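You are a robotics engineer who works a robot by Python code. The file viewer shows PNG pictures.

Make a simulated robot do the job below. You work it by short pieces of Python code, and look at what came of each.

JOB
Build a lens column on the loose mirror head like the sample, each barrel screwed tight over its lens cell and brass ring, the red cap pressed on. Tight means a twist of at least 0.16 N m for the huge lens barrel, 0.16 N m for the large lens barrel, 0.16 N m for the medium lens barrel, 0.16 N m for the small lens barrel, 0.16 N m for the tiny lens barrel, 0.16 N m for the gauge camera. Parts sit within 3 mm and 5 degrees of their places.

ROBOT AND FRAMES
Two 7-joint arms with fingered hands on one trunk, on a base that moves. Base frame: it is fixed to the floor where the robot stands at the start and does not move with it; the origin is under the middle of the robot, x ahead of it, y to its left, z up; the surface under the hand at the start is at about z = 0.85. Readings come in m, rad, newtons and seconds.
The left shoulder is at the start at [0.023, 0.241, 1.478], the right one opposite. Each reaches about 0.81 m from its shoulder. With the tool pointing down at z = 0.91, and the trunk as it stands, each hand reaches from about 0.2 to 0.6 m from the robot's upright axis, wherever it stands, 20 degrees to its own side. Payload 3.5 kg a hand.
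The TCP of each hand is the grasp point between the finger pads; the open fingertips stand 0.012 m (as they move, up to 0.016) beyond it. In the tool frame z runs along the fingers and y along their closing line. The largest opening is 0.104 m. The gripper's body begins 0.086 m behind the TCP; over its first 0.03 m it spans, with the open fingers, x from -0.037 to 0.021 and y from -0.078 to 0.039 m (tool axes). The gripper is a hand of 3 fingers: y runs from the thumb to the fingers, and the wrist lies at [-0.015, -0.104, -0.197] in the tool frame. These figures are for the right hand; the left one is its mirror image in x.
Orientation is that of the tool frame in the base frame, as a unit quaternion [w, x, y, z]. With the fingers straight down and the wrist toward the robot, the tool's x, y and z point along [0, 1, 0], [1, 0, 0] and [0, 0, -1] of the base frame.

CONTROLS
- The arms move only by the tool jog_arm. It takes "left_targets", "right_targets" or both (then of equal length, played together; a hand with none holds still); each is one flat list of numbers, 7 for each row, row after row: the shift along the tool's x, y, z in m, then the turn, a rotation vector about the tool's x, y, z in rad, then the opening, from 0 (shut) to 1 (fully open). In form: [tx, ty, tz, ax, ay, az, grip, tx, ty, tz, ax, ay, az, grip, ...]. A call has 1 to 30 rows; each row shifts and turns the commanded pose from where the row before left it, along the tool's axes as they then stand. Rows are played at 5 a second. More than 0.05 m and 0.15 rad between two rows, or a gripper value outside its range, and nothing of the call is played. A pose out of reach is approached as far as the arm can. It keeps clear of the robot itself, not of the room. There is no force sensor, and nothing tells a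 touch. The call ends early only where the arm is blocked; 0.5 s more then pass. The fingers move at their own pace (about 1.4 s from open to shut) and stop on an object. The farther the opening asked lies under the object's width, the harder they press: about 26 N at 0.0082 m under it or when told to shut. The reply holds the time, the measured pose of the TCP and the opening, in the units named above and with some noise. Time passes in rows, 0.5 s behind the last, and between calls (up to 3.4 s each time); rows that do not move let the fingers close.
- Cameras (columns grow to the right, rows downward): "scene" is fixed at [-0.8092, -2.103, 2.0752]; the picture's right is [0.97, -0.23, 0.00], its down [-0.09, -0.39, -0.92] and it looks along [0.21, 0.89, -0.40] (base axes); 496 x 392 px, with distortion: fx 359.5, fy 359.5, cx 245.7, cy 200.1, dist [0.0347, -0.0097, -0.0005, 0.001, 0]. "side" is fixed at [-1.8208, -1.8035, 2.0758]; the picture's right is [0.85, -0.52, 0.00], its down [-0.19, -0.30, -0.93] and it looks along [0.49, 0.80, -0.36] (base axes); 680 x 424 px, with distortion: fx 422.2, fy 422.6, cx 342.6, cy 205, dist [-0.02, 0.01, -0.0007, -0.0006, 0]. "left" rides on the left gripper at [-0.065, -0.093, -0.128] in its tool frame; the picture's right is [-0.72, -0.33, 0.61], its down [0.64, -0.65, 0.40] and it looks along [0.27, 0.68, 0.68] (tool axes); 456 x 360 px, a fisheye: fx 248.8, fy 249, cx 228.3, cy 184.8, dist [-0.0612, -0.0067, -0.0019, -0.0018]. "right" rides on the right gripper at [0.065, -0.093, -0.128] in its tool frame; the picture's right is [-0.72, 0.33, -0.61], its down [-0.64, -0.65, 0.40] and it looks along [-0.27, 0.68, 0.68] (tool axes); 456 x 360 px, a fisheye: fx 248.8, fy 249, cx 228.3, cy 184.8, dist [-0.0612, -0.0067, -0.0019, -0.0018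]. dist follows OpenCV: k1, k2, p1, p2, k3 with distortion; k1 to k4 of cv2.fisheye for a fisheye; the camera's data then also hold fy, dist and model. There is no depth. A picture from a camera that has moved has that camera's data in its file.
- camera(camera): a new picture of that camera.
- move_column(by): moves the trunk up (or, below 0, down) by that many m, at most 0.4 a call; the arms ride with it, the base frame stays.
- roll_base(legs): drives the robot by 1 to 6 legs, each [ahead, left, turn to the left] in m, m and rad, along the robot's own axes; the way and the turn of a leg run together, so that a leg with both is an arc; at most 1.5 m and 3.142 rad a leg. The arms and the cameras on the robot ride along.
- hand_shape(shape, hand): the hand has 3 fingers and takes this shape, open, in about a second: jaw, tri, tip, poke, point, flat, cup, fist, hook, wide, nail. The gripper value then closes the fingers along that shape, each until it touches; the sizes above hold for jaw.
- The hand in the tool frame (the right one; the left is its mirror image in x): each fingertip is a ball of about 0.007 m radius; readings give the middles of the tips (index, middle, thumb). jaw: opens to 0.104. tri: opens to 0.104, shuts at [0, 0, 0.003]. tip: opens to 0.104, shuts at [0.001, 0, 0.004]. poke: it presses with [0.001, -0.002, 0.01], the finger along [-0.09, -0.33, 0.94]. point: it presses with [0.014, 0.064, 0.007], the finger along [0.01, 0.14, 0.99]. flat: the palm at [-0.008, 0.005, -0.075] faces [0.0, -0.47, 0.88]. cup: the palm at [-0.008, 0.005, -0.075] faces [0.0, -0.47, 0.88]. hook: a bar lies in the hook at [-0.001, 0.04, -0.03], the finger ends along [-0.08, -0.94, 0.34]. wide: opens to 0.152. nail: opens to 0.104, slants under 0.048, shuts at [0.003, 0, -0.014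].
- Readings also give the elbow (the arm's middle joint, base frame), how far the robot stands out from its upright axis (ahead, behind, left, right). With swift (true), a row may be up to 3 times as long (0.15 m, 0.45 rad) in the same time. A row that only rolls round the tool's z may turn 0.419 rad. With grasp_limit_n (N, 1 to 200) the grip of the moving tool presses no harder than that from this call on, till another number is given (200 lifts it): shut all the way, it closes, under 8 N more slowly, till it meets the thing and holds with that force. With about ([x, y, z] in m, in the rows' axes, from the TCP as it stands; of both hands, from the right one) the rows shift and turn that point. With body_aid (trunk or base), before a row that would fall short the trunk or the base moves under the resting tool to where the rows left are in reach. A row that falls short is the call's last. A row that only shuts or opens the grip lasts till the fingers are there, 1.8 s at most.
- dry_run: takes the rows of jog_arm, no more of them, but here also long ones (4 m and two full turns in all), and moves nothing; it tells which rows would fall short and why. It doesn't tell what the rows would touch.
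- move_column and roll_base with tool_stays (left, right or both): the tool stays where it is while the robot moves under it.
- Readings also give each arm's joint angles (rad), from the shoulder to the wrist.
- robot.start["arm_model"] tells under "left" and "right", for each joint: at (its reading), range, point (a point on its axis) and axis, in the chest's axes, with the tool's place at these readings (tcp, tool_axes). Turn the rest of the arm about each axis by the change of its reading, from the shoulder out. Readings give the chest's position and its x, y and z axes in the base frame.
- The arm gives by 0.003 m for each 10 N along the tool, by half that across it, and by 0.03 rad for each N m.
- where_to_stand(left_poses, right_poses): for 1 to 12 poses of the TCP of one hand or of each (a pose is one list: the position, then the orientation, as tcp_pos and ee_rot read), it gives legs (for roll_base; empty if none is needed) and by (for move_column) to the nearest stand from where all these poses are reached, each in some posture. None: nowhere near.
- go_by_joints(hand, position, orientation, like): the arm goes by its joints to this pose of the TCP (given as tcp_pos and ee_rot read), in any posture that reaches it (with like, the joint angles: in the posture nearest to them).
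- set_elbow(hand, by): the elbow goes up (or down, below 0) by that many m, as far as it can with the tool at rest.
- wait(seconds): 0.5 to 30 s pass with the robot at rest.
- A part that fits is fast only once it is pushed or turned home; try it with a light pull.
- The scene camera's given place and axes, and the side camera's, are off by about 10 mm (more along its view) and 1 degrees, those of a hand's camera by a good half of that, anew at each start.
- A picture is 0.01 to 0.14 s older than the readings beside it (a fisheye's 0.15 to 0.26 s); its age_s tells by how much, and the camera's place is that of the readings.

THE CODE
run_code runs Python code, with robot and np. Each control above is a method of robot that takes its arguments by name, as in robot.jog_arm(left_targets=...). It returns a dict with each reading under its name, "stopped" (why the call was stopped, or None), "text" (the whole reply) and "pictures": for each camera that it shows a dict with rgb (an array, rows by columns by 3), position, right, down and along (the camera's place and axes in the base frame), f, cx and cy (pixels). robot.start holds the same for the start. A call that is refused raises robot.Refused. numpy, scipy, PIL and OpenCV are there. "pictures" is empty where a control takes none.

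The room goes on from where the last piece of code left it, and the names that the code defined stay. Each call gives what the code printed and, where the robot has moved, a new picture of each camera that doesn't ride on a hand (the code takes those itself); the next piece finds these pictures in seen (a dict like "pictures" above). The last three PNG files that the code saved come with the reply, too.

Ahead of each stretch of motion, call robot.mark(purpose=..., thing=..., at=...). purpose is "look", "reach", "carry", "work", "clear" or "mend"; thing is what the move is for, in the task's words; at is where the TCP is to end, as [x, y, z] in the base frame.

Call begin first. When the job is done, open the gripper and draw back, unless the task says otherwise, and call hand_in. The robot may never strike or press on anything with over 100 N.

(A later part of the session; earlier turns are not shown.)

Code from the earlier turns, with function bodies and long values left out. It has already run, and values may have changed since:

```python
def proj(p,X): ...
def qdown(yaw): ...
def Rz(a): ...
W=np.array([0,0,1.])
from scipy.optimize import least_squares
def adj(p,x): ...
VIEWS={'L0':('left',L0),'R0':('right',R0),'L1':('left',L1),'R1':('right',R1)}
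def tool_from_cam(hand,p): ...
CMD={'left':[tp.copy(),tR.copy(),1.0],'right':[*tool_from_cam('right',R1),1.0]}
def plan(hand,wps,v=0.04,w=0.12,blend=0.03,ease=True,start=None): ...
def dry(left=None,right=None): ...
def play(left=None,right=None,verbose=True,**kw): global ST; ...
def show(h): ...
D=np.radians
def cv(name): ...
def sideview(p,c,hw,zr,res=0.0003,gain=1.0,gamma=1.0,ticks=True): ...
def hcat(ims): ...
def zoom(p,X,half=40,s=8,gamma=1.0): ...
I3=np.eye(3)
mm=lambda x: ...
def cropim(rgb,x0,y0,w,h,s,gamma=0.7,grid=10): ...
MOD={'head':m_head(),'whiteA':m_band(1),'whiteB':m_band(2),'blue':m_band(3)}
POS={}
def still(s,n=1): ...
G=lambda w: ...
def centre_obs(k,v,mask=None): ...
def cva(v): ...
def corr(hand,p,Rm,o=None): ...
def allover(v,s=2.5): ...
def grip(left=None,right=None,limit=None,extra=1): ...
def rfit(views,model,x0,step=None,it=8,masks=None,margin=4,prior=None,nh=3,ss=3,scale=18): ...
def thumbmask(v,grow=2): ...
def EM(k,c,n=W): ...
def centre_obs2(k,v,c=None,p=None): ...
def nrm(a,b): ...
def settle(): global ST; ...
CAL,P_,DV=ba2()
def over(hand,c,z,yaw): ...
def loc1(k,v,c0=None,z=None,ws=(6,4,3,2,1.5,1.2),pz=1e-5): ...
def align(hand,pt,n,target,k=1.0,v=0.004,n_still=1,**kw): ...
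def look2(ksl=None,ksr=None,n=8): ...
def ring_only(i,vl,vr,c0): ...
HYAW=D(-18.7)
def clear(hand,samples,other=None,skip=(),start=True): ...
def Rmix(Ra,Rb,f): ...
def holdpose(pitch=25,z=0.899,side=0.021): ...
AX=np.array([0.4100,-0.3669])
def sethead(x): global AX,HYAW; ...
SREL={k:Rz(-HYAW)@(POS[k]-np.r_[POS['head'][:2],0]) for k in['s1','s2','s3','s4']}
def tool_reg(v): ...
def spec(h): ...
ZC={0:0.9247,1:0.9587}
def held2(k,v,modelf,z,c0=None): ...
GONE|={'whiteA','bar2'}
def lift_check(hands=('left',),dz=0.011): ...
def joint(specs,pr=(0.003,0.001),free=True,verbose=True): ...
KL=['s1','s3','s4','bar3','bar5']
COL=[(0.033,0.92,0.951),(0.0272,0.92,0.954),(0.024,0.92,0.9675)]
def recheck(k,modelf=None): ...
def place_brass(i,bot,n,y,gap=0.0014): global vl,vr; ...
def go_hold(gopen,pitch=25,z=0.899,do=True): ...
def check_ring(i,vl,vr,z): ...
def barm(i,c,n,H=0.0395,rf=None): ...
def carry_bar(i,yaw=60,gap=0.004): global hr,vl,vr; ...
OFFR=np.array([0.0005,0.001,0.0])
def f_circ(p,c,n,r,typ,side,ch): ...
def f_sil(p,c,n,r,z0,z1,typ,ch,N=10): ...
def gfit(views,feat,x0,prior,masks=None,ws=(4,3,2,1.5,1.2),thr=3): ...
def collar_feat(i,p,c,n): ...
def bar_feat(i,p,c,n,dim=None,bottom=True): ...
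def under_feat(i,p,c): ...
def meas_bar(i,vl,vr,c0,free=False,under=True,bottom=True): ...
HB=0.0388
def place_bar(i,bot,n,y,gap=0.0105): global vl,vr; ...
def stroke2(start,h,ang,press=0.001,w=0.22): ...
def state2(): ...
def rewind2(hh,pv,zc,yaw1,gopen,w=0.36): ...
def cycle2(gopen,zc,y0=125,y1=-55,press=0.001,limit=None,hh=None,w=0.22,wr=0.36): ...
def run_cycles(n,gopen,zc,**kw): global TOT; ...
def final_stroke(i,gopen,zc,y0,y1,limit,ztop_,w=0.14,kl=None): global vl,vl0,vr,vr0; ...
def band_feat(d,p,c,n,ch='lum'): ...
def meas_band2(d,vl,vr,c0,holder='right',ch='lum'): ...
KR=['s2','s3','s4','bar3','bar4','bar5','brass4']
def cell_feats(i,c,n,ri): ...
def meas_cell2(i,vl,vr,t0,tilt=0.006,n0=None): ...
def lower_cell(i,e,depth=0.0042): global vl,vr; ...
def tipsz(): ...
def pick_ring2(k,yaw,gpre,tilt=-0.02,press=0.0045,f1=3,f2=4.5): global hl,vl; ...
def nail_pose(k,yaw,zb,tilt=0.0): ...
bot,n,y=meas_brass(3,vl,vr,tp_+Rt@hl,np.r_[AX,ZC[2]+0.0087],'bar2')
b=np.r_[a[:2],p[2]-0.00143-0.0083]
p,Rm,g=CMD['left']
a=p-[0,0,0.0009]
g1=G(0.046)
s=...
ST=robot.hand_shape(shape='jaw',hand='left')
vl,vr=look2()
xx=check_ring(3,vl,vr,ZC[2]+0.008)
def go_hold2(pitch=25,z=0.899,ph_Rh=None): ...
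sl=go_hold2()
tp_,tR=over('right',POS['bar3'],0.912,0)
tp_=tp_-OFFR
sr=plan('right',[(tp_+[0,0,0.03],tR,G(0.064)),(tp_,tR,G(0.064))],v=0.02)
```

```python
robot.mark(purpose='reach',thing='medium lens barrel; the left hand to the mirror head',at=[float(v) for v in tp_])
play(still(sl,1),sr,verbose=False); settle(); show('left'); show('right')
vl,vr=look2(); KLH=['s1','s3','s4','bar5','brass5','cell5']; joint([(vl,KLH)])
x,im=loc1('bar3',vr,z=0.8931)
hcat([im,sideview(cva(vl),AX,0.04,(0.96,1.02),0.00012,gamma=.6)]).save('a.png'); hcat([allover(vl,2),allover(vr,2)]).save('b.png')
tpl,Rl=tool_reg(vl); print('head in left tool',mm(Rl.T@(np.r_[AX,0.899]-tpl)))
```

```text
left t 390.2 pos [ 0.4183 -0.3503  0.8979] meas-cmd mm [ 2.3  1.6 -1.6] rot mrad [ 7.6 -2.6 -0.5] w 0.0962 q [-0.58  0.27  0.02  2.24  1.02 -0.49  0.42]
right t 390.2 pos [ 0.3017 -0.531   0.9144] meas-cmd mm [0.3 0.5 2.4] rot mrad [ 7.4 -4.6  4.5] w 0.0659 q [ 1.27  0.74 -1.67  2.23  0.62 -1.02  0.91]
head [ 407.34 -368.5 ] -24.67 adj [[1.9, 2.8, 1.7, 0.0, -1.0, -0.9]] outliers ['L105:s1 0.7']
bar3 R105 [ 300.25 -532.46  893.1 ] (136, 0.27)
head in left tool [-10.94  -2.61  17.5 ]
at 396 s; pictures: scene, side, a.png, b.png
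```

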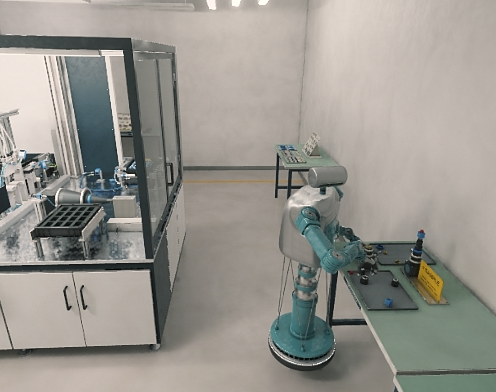

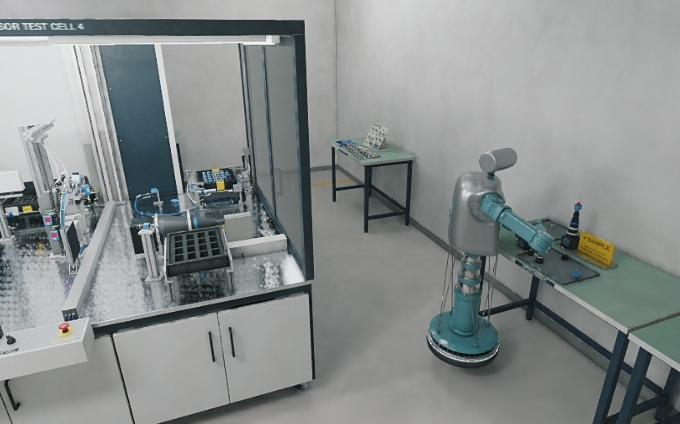

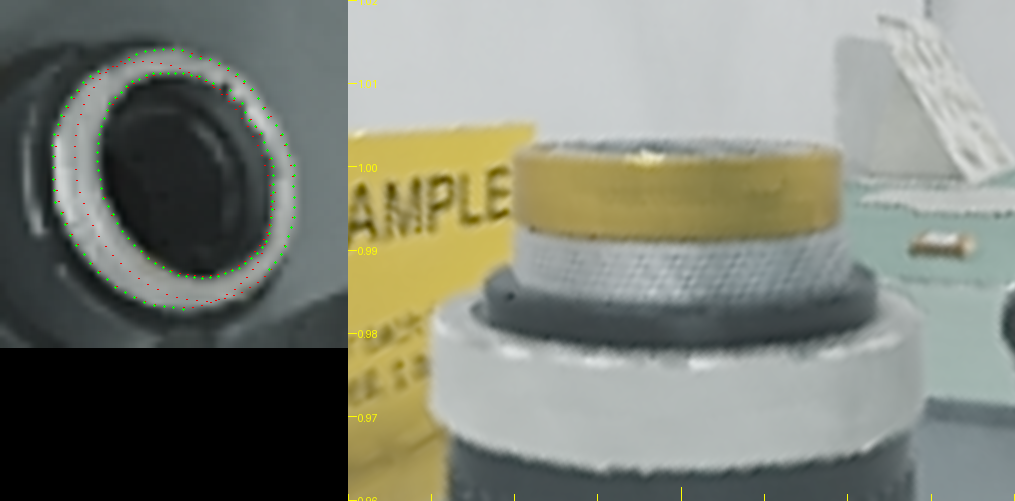

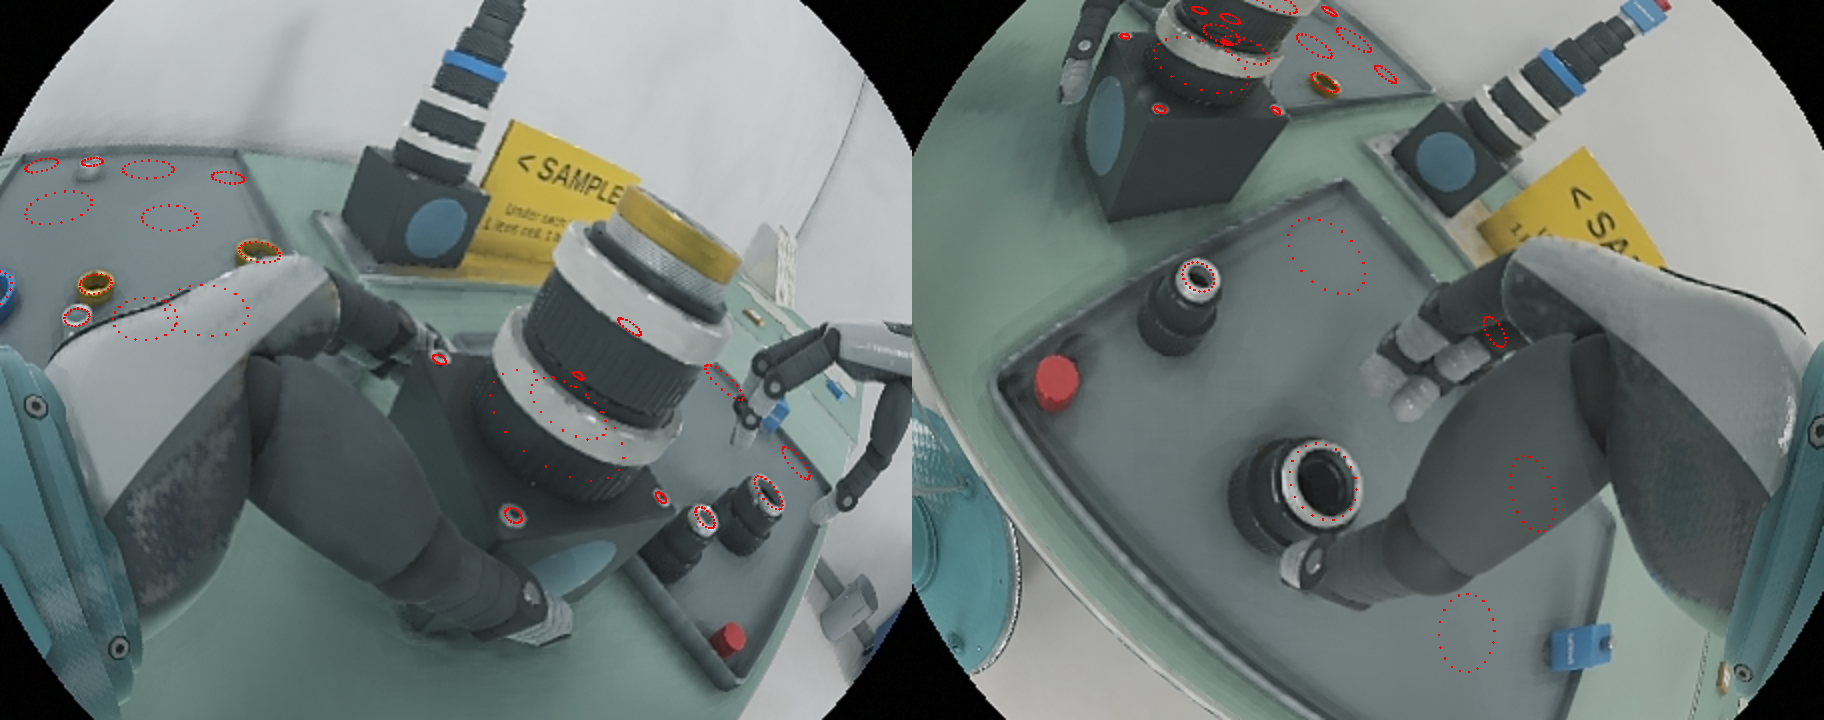

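```python
POS['bar3']=x.copy(); VCAP='R105'
pc,Rc=corr('right',*over('right',POS['bar3'],0.870,0))
sr=still(plan('right',[(pc,Rc,None)],v=0.012),1); sl=[(CMD['left'][0],CMD['left'][1],0.0)]*len(sr)
play(sl,sr,grasp_limit_n=22); grip(right=0.0,limit=10,extra=1); print(ST['right_fingertips'],ST['left_fingertips'])
vl,vr=look2(); joint([(vl,KLH)]); hr,im=held2('bar3',vr,lambda c,n:EM('bar3',c,n),0.8931); GONE.add('bar3'); im.save('b.png')
robot.mark(purpose='carry',thing='medium lens barrel, over its cell and ring',at=[float(AX[0]),float(AX[1]),1.006])
ok=lift_check(('right',))
i=3; zt=ZC[i-1]+0.0092; Rw=qdown(D(60)); tc=np.r_[AX,zt+0.004+HB]-Rw@hr-OFFR-[0,0,0.0015]; p=CMD['right'][0]; zs=tc[2]+0.016
s=plan('right',[(p+[0,0,0.05],None,None),(np.r_[p[:2]*0.55+tc[:2]*0.45,zs],qdown(D(27)),None),(np.r_[tc[:2],zs],Rw,None),(tc+[0,0,0.004],Rw,None)],v=0.03,blend=0.014); s=s+[(tc,Rw,0.0)]
clear('right',s,[CMD['left']]); dry(right=s)
print([ (round(np.hypot(*(q[0][:2]-AX))*1e3),round((q[0][2]-0.0157)*1e3)) for q in s])
```

```text
left t 400.0 pos [ 0.4187 -0.3489  0.8963] meas-cmd mm [ 2.6  3.  -3.2] rot mrad [ 5.2  0.3 -1.3] w 0.0858 q [-0.58  0.27  0.02  2.24  1.02 -0.49  0.42]
right t 400.0 pos [ 0.3019 -0.5311  0.8694] meas-cmd mm [-0.1  0.5  1.8] rot mrad [ 4.7 -3.   1.8] w 0.0659 q [ 1.17  0.71 -1.69  2.14  0.5  -0.96  0.92]
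right t 401.9 pos [ 0.3022 -0.531   0.8691] meas-cmd mm [0.2 0.6 1.4] rot mrad [ 4.8 -2.7  1.7] w 0.0388 q [ 1.17  0.71 -1.69  2.14  0.5  -0.96  0.92]
[[0.0056, 0.025, 0.0034], [-0.0111, 0.0252, 0.0051], [0.0001, -0.0297, 0.003]] [[-0.006, 0.0514, 0.0051], [0.011, 0.0425, 0.0039], [-0.0004, -0.0485, 0.0029]]
head [ 407.59 -368.41] -24.73 adj [[0.8, 0.4, 1.0, 0.3, -1.6, 0.6]] outliers ['L106:s1 0.9']
bar3 [ 300.66 -531.62  893.37] (87, 0.18) in tool [ -0.69  -1.56 -24.27] level in tool [-2.55 -1.84]
lifted True {'right': (0.0388, 0.0382)}
right rows 14 wrist 0.300..0.422 column 7@14 tray 12@0 bar5 51@0
dry every row is in reach
[(194, 879), (194, 907), (180, 931), (161, 953), (143, 975), (125, 998), (106, 1017), (85, 1019), (63, 1019), (42, 1019), (21, 1019), (1, 1018), (1, 1007), (1, 1003)]
at 403 s; pictures: scene, side, b.png
```

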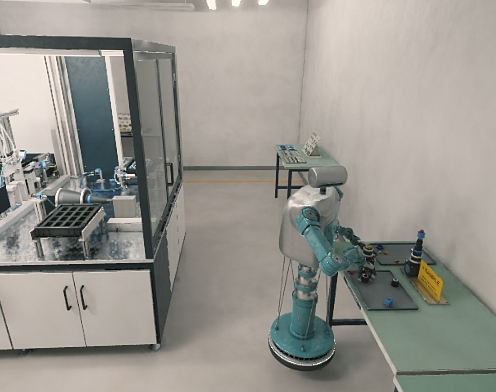

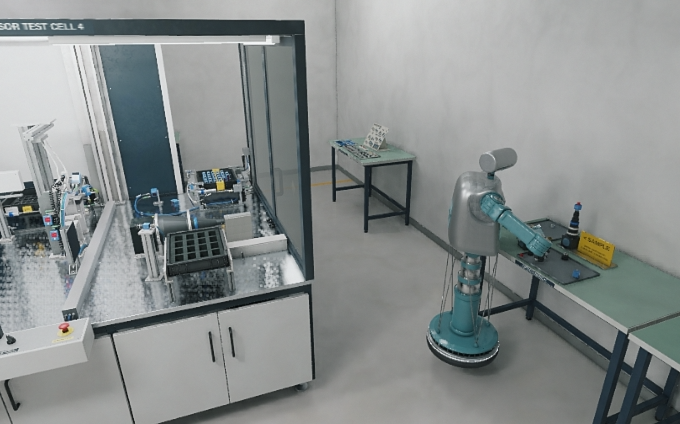

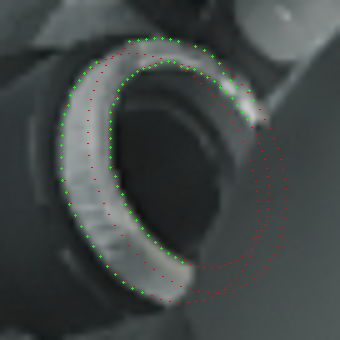

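```python
print(ST['left_fingertips'],ST['left_width']); show('left')
vl_,vr_=look2()
hcat([cropim(VIEWS[v][1]['rgb'],150,130,130,110,6,0.6,0) for v in ('L77',vl_)]).save('a.png')
cropim(VIEWS[vr_][1]['rgb'],40,0,200,130,6,0.6,0).save('b.png')
print(VIEWS['L77'][1]['st']['left_fingertips'], tool_reg('L77')[0], tool_reg(vl)[0])
```

```text
[[-0.0051, 0.0503, 0.0047], [0.011, 0.0425, 0.0039], [-0.0004, -0.0485, 0.0029]] 0.0846
left t 402.8 pos [ 0.4192 -0.349   0.8966] meas-cmd mm [ 3.1  2.9 -2.9] rot mrad [4.7 1.4 1. ] w 0.0846 q [-0.58  0.27  0.02  2.25  1.02 -0.49  0.43]
[[-0.0059, 0.0422, 0.0046], [0.0118, 0.041, 0.0045], [0.0001, -0.0481, 0.0038]] [ 0.41809551 -0.3509653   0.89850528] [ 0.41965113 -0.35046936  0.8969668 ]
at 403 s; pictures: a.png, b.png
```

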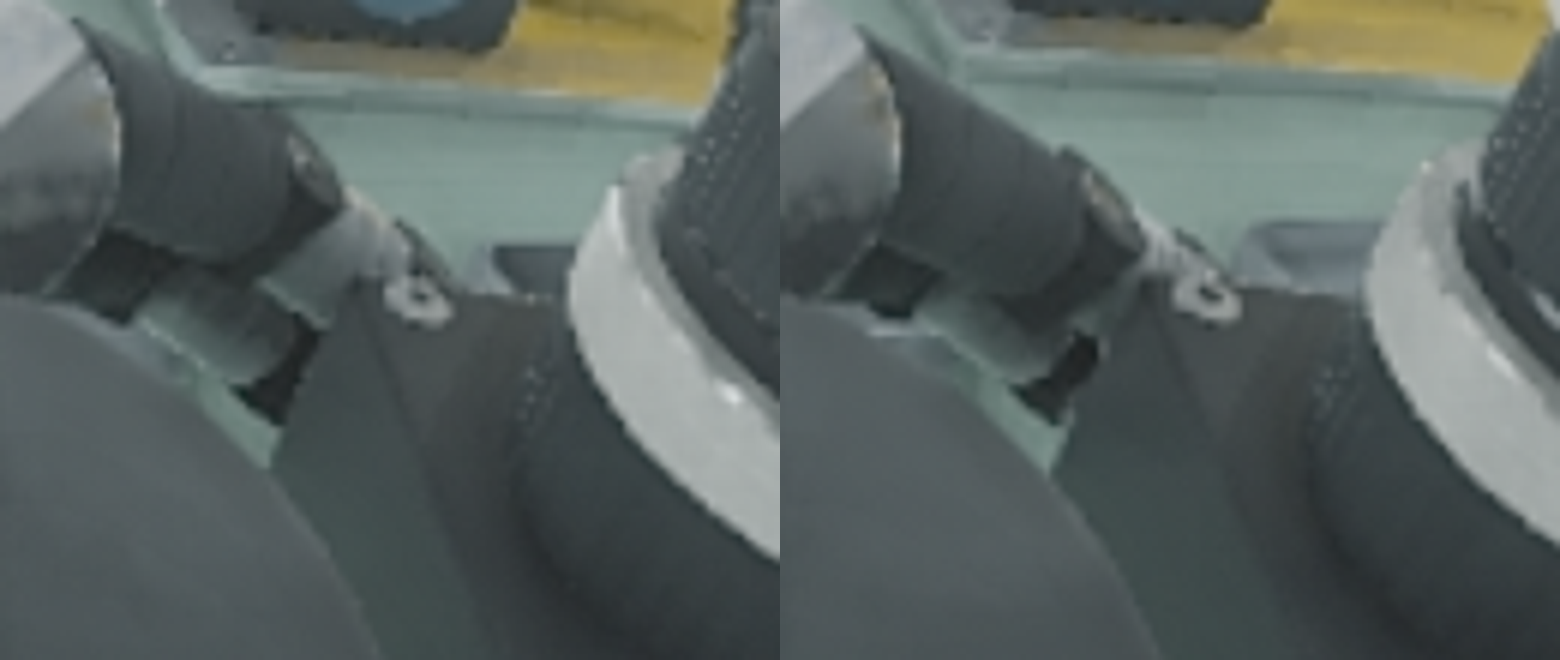

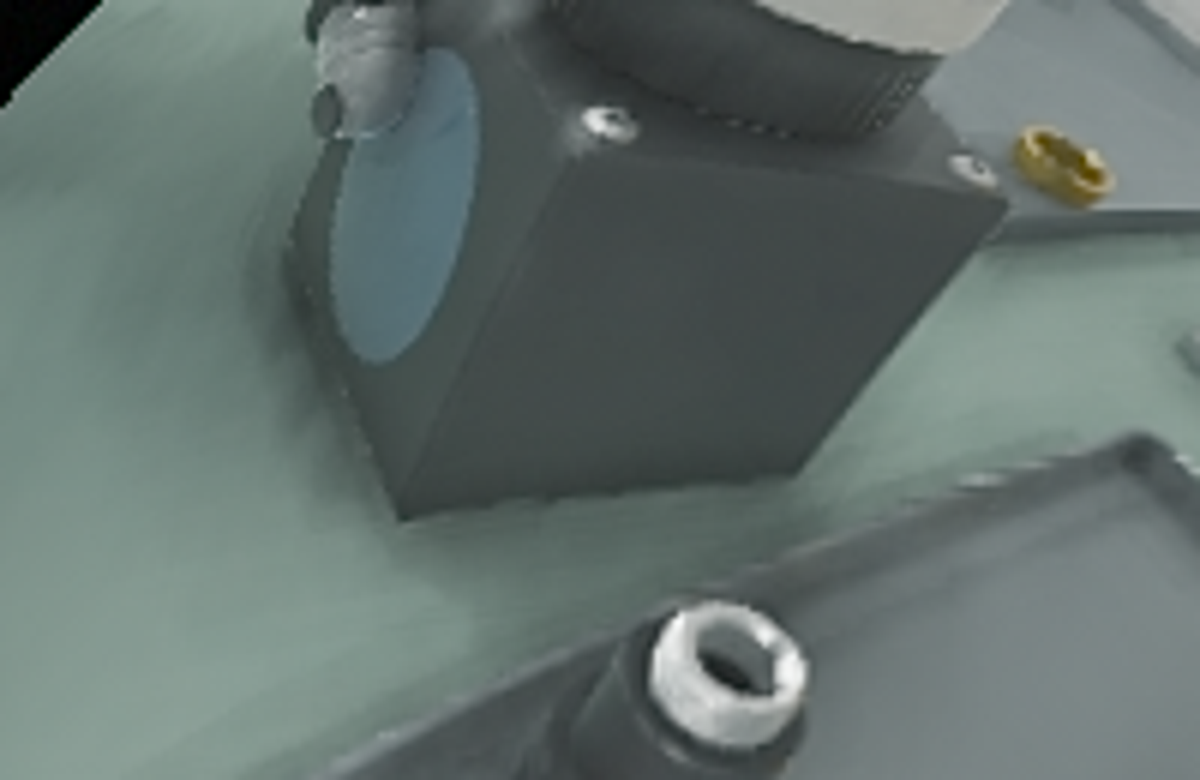

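```python
play(right=still(s,1),verbose=False); settle(); show('right')
vl,vr=look2(); hcat([allover(vl,2),allover(vr,2)]).save('b.png')
KRH=['s3','s4','s2','bar5','bar4']
joint([(vl,KLH),(vr,KRH)]); tp_,Rt=tool_reg(vr); bot,n,y=meas_bar(3,vl,vr,tp_+Rt@hr)
```

```text
right t 406.5 pos [ 0.4059 -0.3665  1.0219] meas-cmd mm [-1.4  1.2  2.9] rot mrad [ 3.3 -6.2  4.1] w 0.0378 q [ 1.55  0.12 -1.53  1.72  1.63 -0.98 -0.29]
head [ 407.56 -368.69] -24.96 adj [[-1.8, -2.4, 0.5, 1.4, -1.6, -0.4], [-0.6, -1.3, -5.1, 1.4, 0.0, -1.8]] outliers ['L108:s3 3.2', 'L108:s4 1.4']
bar top [ 406.7  -369.31 1044.37] tilt [-21.68  23.01] sd [0.07 0.07 0.08 2.77 4.28] (226, 0.36) | under [ 407.33 -368.53  992.2 ] (104, 0.42) -AX [-0.23  0.17] | bottom-under [ 0.21 -1.68 13.39]
at 407 s; pictures: scene, side, b.png, a.png
```

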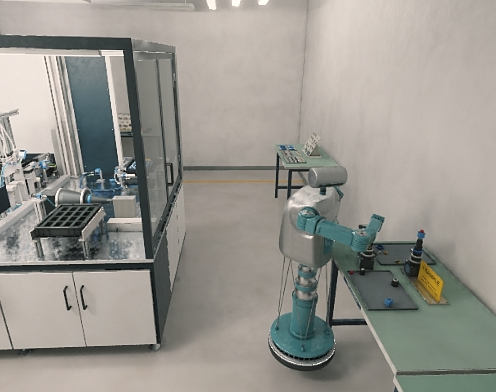

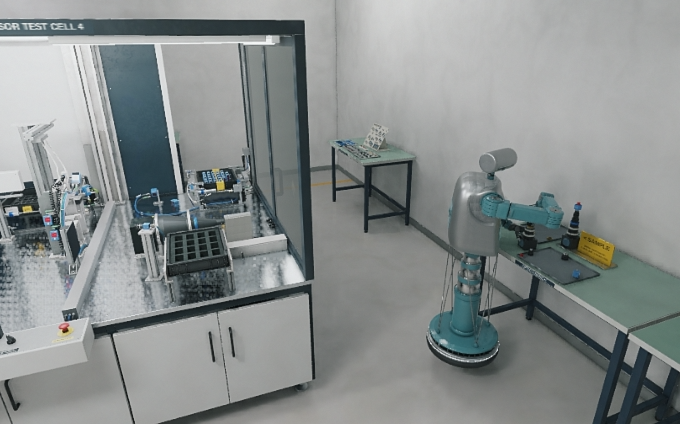

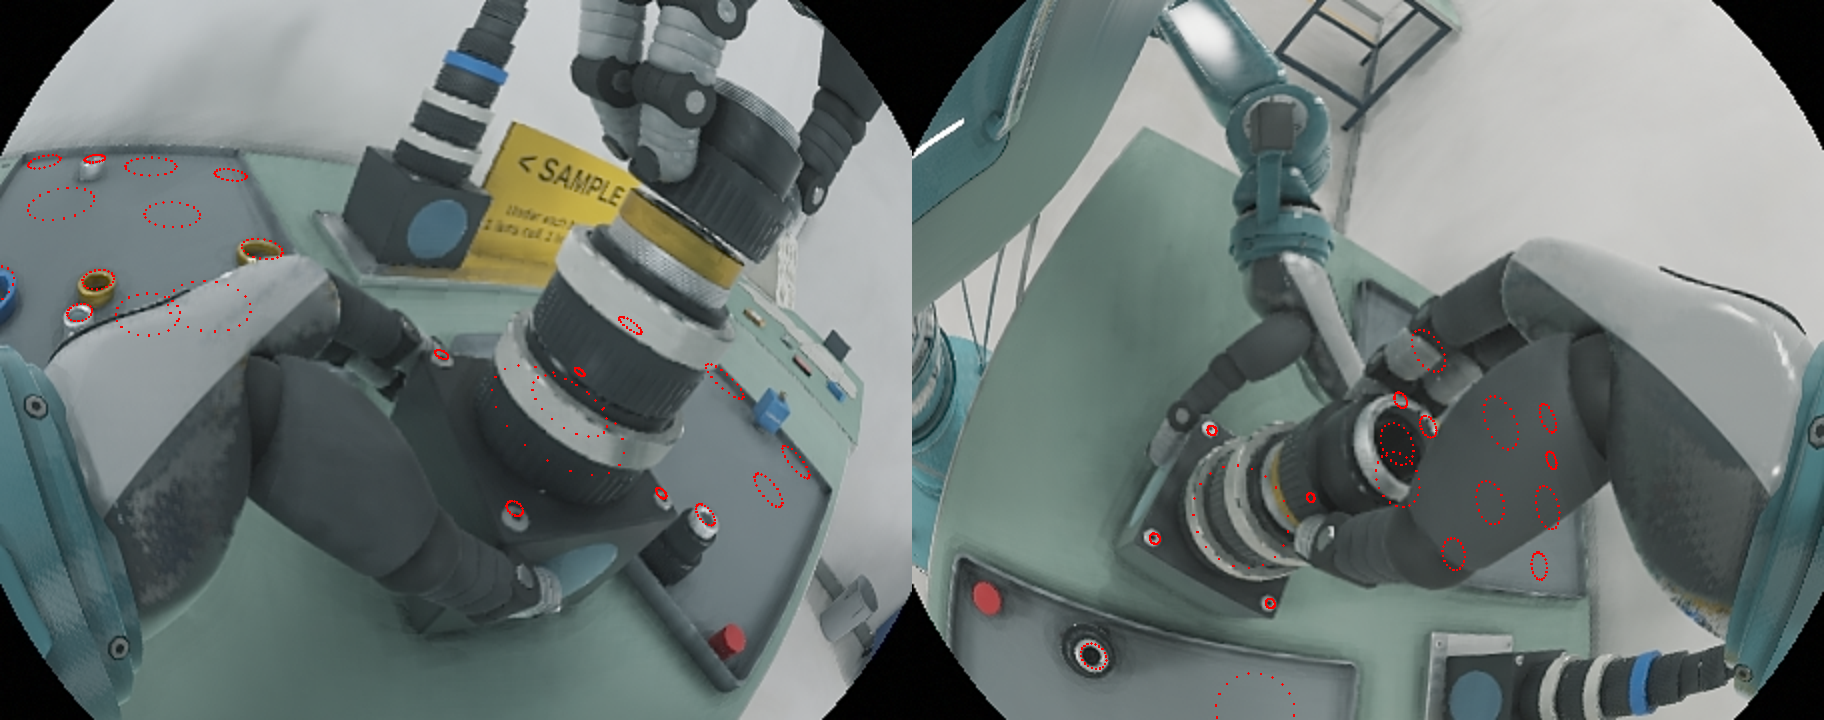

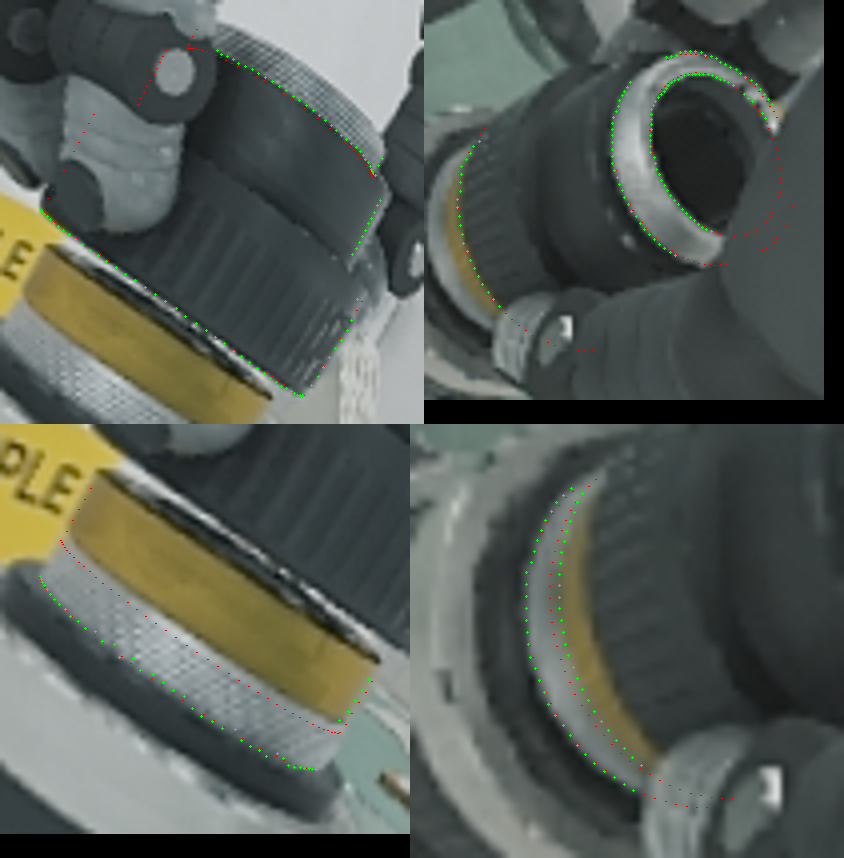

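```python
show('left'); print(ST['left_fingertips'])
KRH=['s3','s4','s2','bar5']
for v in ('L105','L106',vl):
    p=cv(v); print(v,[(k,np.round((centre_obs if k[0]=='s' else centre_obs2)(k,v)[0]-proj(p,POS[k]),2).tolist()) for k in KLH+['cell4']])
p=cv(vr); print(vr,[(k,np.round((centre_obs if k[0]=='s' else centre_obs2)(k,vr)[0]-proj(p,POS[k]),2).tolist()) for k in KRH])
hcat([zoom(cv(vl),POS[k],10,14,.7) for k in ('s1','s3','s4','bar5')]).save('a.png')
```

```text
left t 406.5 pos [ 0.4174 -0.3487  0.897 ] meas-cmd mm [ 1.3  3.2 -2.5] rot mrad [7.  1.5 1.7] w 0.0844 q [-0.58  0.26  0.02  2.26  1.01 -0.5   0.43]
[[-0.0058, 0.0494, 0.0069], [0.0111, 0.0424, 0.0034], [0.0007, -0.0484, 0.0044]]
L105 [('s1', [0.1, -1.77]), ('s3', [0.9, -0.53]), ('s4', [0.41, 0.19]), ('bar5', [0.59, -0.31]), ('brass5', [-0.29, -1.17]), ('cell5', [-0.35, -1.59]), ('cell4', [-0.59, -0.23])]
L106 [('s1', [-1.66, 0.44]), ('s3', [-0.83, 1.49]), ('s4', [-1.8, 2.73]), ('bar5', [-0.4, 1.33]), ('brass5', [-0.99, 0.87]), ('cell5', [-1.08, 0.68]), ('cell4', [-1.24, 1.34])]
L108 [('s1', [-0.12, 1.73]), ('s3', [-1.94, 3.15]), ('s4', [0.37, 4.65]), ('bar5', [0.76, 2.17]), ('brass5', [-1.21, 1.37]), ('cell5', [-1.38, 1.49]), ('cell4', [-1.5, 1.46])]
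R108 [('s3', [-1.49, -1.01]), ('s4', [-1.36, -1.53]), ('s2', [-0.87, -0.51]), ('bar5', [-1.26, -0.16])]
at 407 s; pictures: a.png
```

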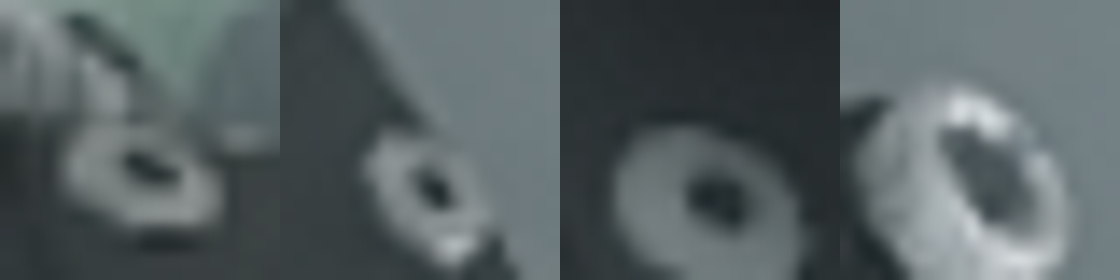

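```python
def centre_obs(k,v,mask=None):
    p=cva(v); c=POS[k]; d=c-p['position']; d/=np.linalg.norm(d); a=np.cross(d,[0.1,0.2,1]); a/=np.linalg.norm(a); b=np.cross(d,a)
    x,sd,rms,im=rfit([p],lambda x:(c+x[0]*a+x[1]*b+x[2]*d,MOD[k],I3),[0,0,0],step=[.0003,.0003,.002],prior=[.01,.01,.003],masks=None if mask is None else [mask],it=7,margin=3,nh=1 if k[0]=='s' else 3)
    return proj(p,c+x[0]*a+x[1]*b),x,im
def joint(specs,pr=(0.003,0.0015),free=True,verbose=True):
    ps=[cv(v) for v,_ in specs]; n=len(specs); x0=np.r_[AX,HYAW]; ph_=np.array([.001,.001,.05]) if free else np.array([1e-5,1e-5,1e-4])
    for v,_ in specs: DV.pop(v,None)
    for ps_ in range(2):
        obs=[]
        for j,(v,ks) in enumerate(specs):
            for k in ks:
                try: obs.append((j,k,(centre_obs if k[0]=='s' else centre_obs2)(k,v)[0]))
                except Exception as e: print('skip',v,k)
        def f(x):
            q=[adj(p,x[3+6*j:9+6*j]) for j,p in enumerate(ps)]
            r=[(proj(q[j],np.r_[x[:2],0]+Rz(x[2])@SREL[k] if k[0]=='s' else POS[k])-uv)/0.18 for j,k,uv in obs]
            return np.concatenate(r+[(x[:3]-x0)/ph_,(x[3:].reshape(-1,6)/np.array([pr[0]]*3+[pr[1]]*3)).ravel()])
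        s=least_squares(f,np.r_[x0,np.zeros(6*n)],x_scale=1e-3,loss='soft_l1',f_scale=1.5)
        s=least_squares(f,s.x,x_scale=1e-3,loss='cauchy',f_scale=2.5)
        for j,(v,_) in enumerate(specs): DV[v]=s.x[3+6*j:9+6*j]
        if free: sethead(s.x[:3])
    bad=['%s:%s %.1f'%(specs[j][0],k,np.hypot(*s.fun[2*i:2*i+2])*0.18) for i,(j,k,uv) in enumerate(obs) if np.hypot(*s.fun[2*i:2*i+2])*0.18>0.5]
    if verbose or len(bad)>1: print('head',mm(AX),np.degrees(HYAW).round(2),'adj',[mm(DV[v]).round(1).tolist() for v,_ in specs],'outliers',bad)
KLH=['s1','s3','s4','bar5','brass5','cell5','cell4']
joint([(vl,KLH),(vr,KRH)]); tp_,Rt=tool_reg(vr); print(mm(tp_+Rt@hr)); bot,n,y=meas_bar(3,vl,vr,tp_+Rt@hr)
hcat([sideview(cva(v),AX,0.04,(0.97,1.05),0.00013,gamma=.6) for v in (vl,vr)]).save('b.png')
```

```text
head [ 407.18 -368.51] -24.87 adj [[-1.5, -3.5, 0.9, 1.2, -1.9, -0.4], [0.2, -0.6, -1.3, 1.5, -0.3, -1.9]] outliers ['L108:s1 0.7', 'L108:s4 0.8', 'L108:cell4 0.8']
[ 407.15 -368.68 1044.35]
bar top [ 406.42 -369.15 1044.32] tilt [-22.52  21.53] sd [0.06 0.07 0.08 2.55 4.04] (227, 0.33) | under [ 406.97 -368.33  992.23] (103, 0.41) -AX [-0.21  0.18] | bottom-under [ 0.32 -1.66 13.31]
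at 407 s; pictures: a.png, b.png
```

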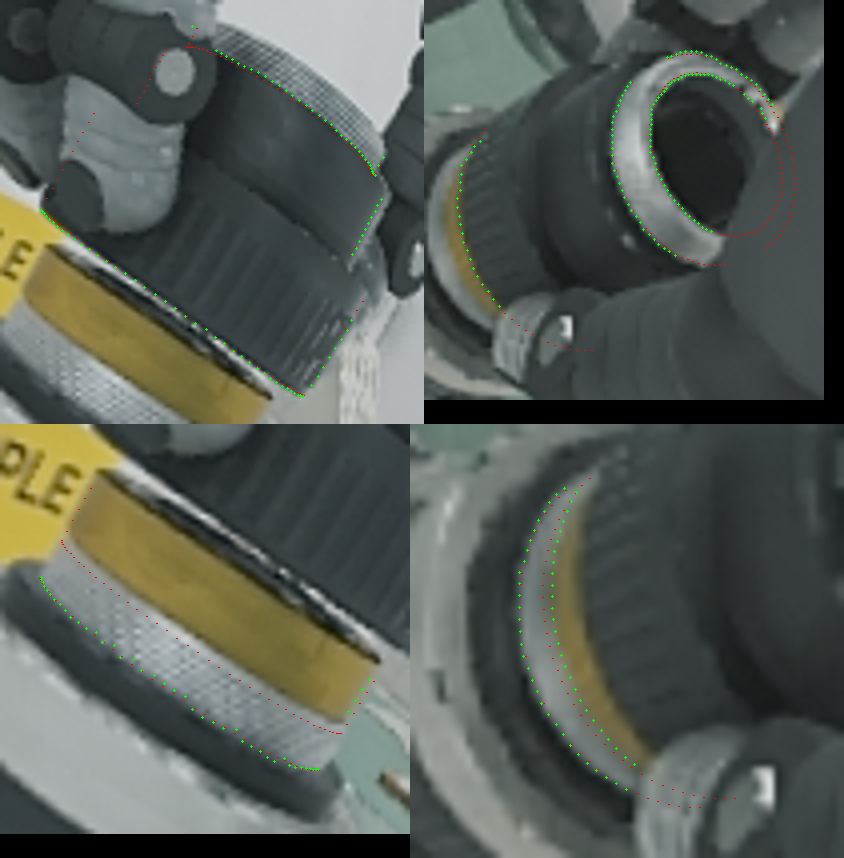

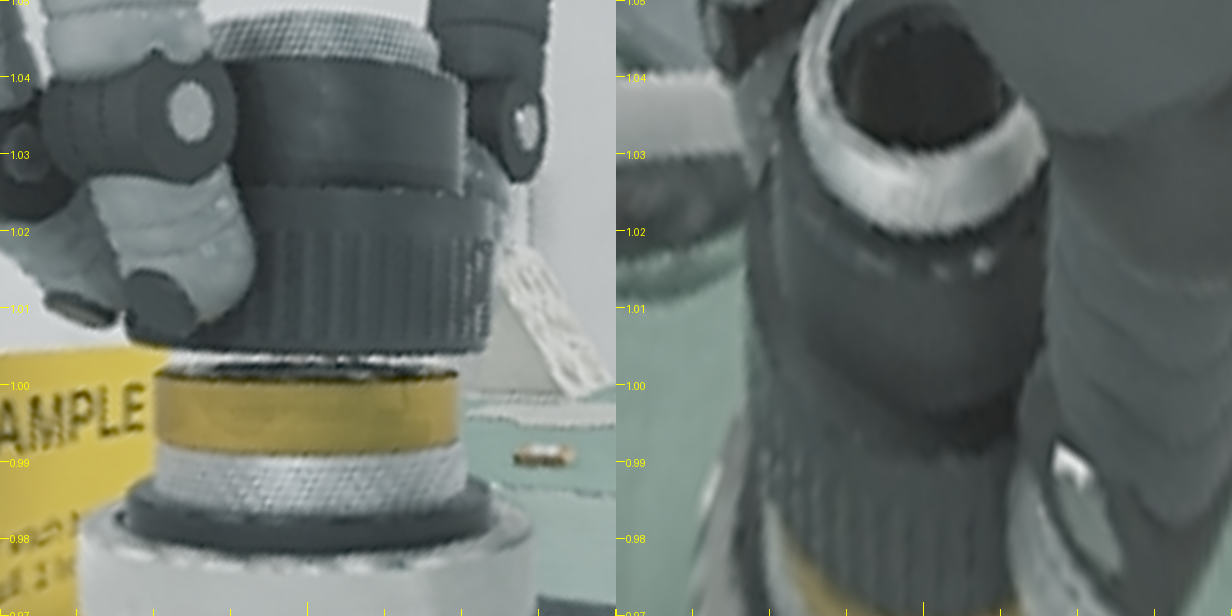

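```python
def barfit1(i,v,c0,n0,p=None):
    p=p or cv(v); x,sd,q,im=gfit([p],lambda x,j,p:bar_feat(i,p,x[:3],nrm(x[3],x[4])),[*c0,n0[0],n0[1]],[.005,.005,.0003,.05,.05],masks=[thumbmask(v)],ws=(4,3,2,1.5,1.2))
    tp_,Rt=tool_from_cam(VIEWS[v][0],VIEWS[v][1]); n=nrm(x[3],x[4]); print(v,'top in tool',mm(Rt.T@(x[:3]-tp_)),'axis in tool',mm(Rt.T@n)[:2],'world tilt',mm(x[3:]),mm(sd[3:]),q); return im
ims=[]
for v in ('R106',vr):
    tp_,Rt=tool_from_cam('right',VIEWS[v][1]); ims.append(barfit1(3,v,tp_+Rt@hr,W))
hcat(ims).save('a.png')
hcat([cropim(VIEWS[v][1]['rgb'],170,185,90,95,8,0.55,10) for v in ('R106',vr)]).save('b.png')
```

```text
R106 top in tool [ -0.63  -1.75 -24.48] axis in tool [-1.58 -0.54] world tilt [1.3  0.96] [3.64 3.5 ] (139, 0.16)
R108 top in tool [ -0.13  -2.9  -24.93] axis in tool [29.47  3.69] world tilt [-29.96  14.54] [3.65 5.13] (133, 0.21)
at 407 s; pictures: a.png, b.png
```

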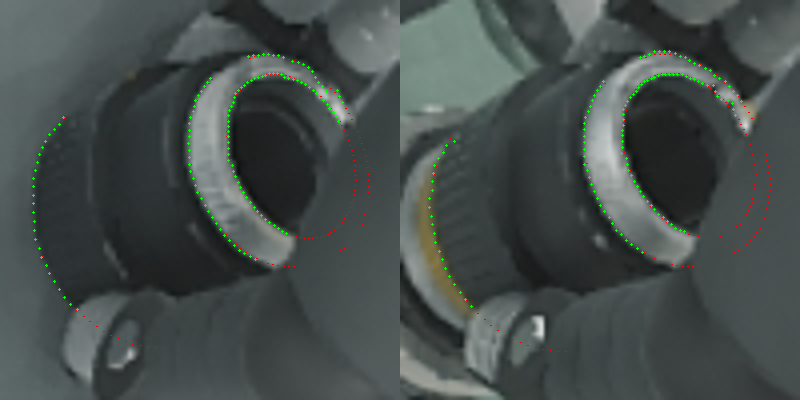

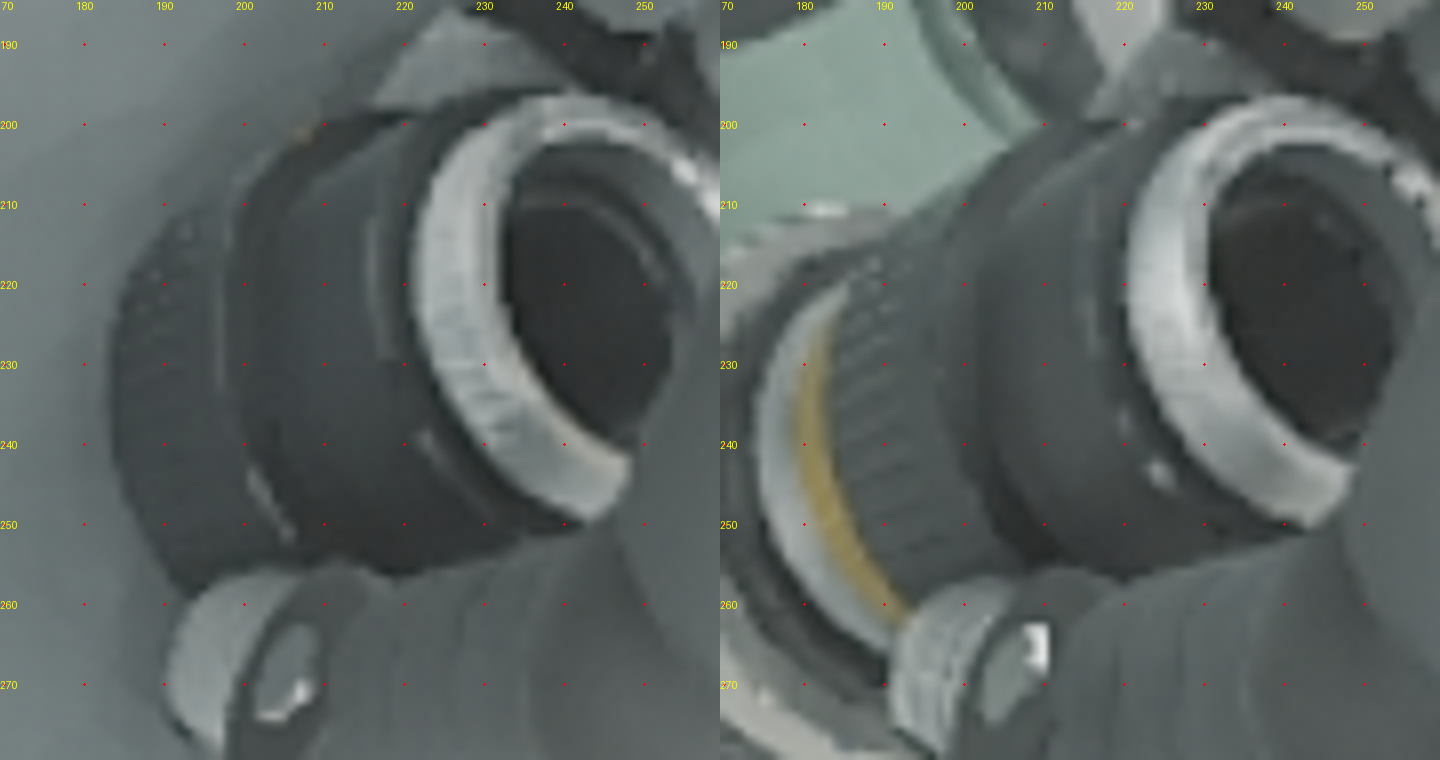

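```python
def place_bar2(i,bot,n,y,gap=0.0108,tol=0.00055,maxit=2):
    global vl,vr
    for it in range(maxit+1):
        if np.hypot(*(bot-y)[:2])<tol and np.hypot(*n[:2])<0.02: break
        if it==maxit: print('not aligned'); return bot,n,y,False
        align('right',bot,n,y+[0,0,gap],k=0.9); settle()
        vl,vr=look2(); joint([(vl,KLH),(vr,KRH)],verbose=False); bot,n,y=meas_bar(i,vl,vr,y+[0,0,gap+HB])
    e=bot-y; align('right',bot,n,np.r_[bot[:2]-0.6*e[:2],y[2]-0.0025],k=0.4,v=0.003); settle(); show('right')
    vl,vr=look2(); joint([(vl,KLH),(vr,KRH)],verbose=False); return (*meas_bar(i,vl,vr,y+[0,0,HB-0.002],under=False,bottom=False),True)
bot,n,y,ok=place_bar2(3,bot,n,y)
hcat([sideview(cva(v),AX,0.04,(0.97,1.05),0.00013,gamma=.6) for v in (vl,vr)]).save('b.png')
```

```text
head [ 407.03 -368.46] -24.94 adj [[-2.6, -4.8, 1.0, 0.0, -1.2, -0.8], [0.4, 0.3, -1.8, 0.0, 0.3, -0.6]] outliers ['L109:s1 0.6', 'L109:s4 1.5', 'L109:cell4 0.7']
bar top [ 406.56 -367.94 1042.41] tilt [3.41 1.77] sd [0.07 0.07 0.1  3.57 5.48] (192, 0.23) | under [ 406.99 -368.21  993.35] (87, 0.37) -AX [-0.04  0.25] | bottom-under [-0.56  0.2  10.26]
head [ 407.01 -368.45] -24.91 adj [[-2.2, -4.5, 0.9, 0.1, -1.3, -0.8], [0.6, 0.2, -0.6, -0.0, 0.1, -0.4]] outliers ['L110:s1 0.7', 'L110:s4 1.2', 'L110:cell4 0.7']
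bar top [ 406.24 -367.99 1042.4 ] tilt [ 0.17 -3.59] sd [0.06 0.06 0.07 2.45 3.82] (200, 0.22) | under [ 406.49 -368.57  993.36] (87, 0.24) -AX [-0.52 -0.12] | bottom-under [-0.26  0.72 10.24]
not aligned
at 409 s; pictures: scene, side, a.png, b.png
```

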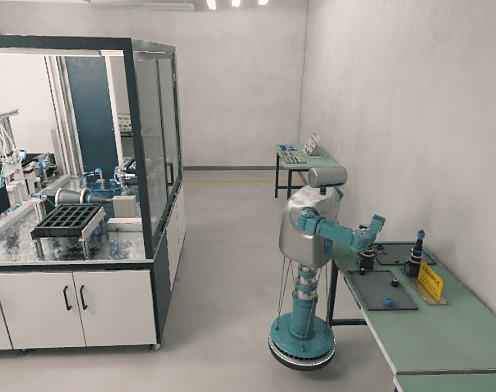

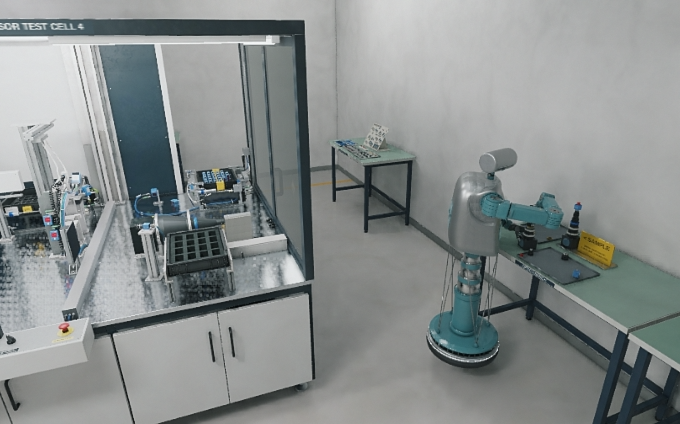

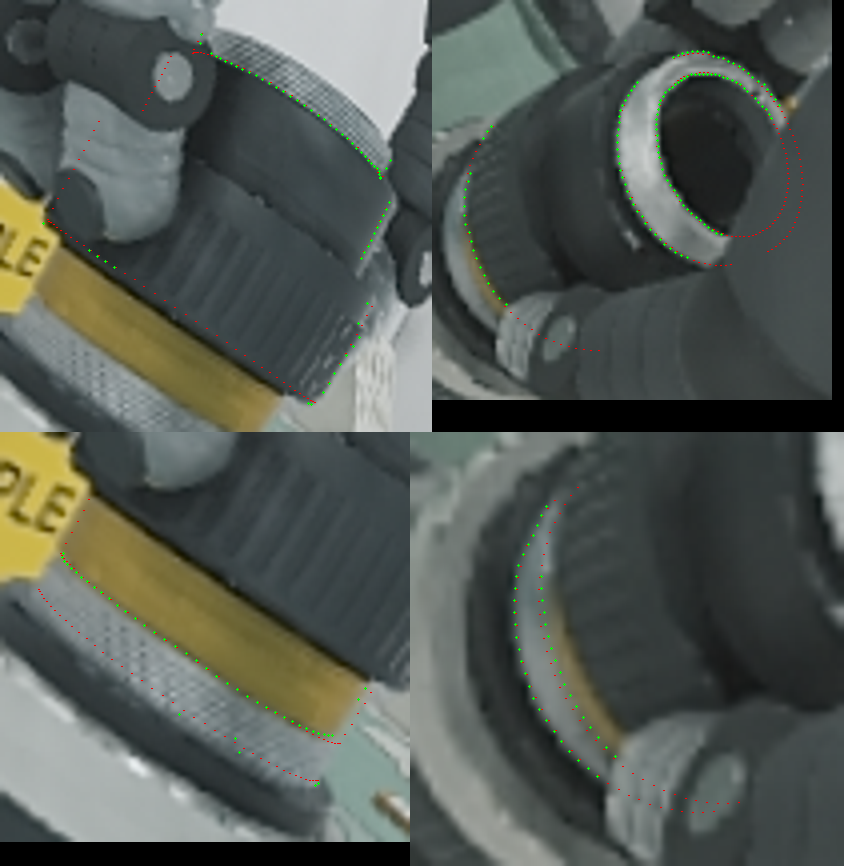

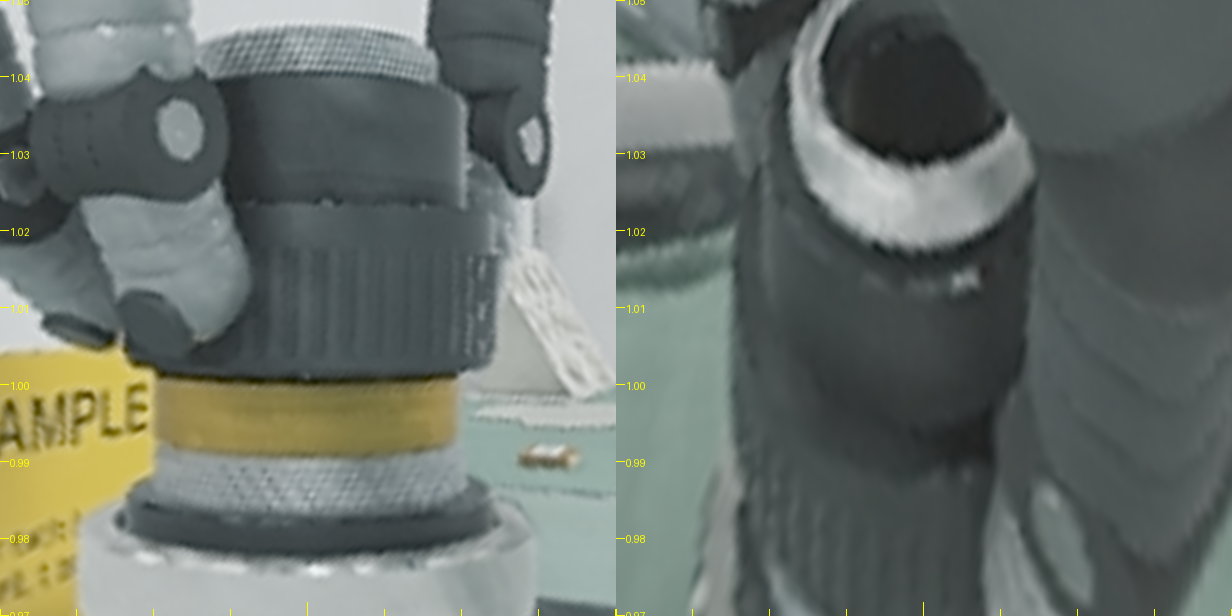

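```python
p,Rm,g=CMD['right']; a=p+[0.0001,-0.0004,-0.0003]; b=np.r_[a[:2],p[2]-0.0125]
play(right=still([(a,Rm,g)]+plan('right',[(b,None,None)],v=0.0025,ease=False,start=(a,Rm,g)),1),verbose=False); settle(); state2()
vl,vr=look2(); joint([(vl,KLH),(vr,KRH)]); bot,n,y=meas_bar(3,vl,vr,np.r_[AX,1.030],under=False,bottom=False)
hcat([sideview(cva(v),AX,0.04,(0.97,1.05),0.00013,gamma=.6) for v in (vl,vr)]).save('b.png')
```

```text
t 410.9 L rotz -1.0 Lpos [ 0.6  3.1 -2.6] | R rotz 1.9 Rpos [-0.1  1.4  3.2] z 1007.8 w 0.0378 tipx [5.6, -11.2, 0.4] q7 -0.31
head [ 407.07 -368.38] -24.85 adj [[-1.1, -3.8, 0.3, 0.3, -1.2, -0.5], [0.3, 0.4, 0.9, -0.4, 0.3, -1.1]] outliers ['L111:s1 0.5', 'L111:s4 0.9', 'L111:cell4 0.8']
bar top [ 406.2  -367.88 1031.02] tilt [ 0.71 -1.38] sd [0.07 0.07 0.1  3.4  6.16] (179, 0.22) | under [ 407.07 -368.38  992.8 ] None -AX [0. 0.] | bottom-under [-0.9   0.56 -0.58]
at 411 s; pictures: scene, side, a.png, b.png
```

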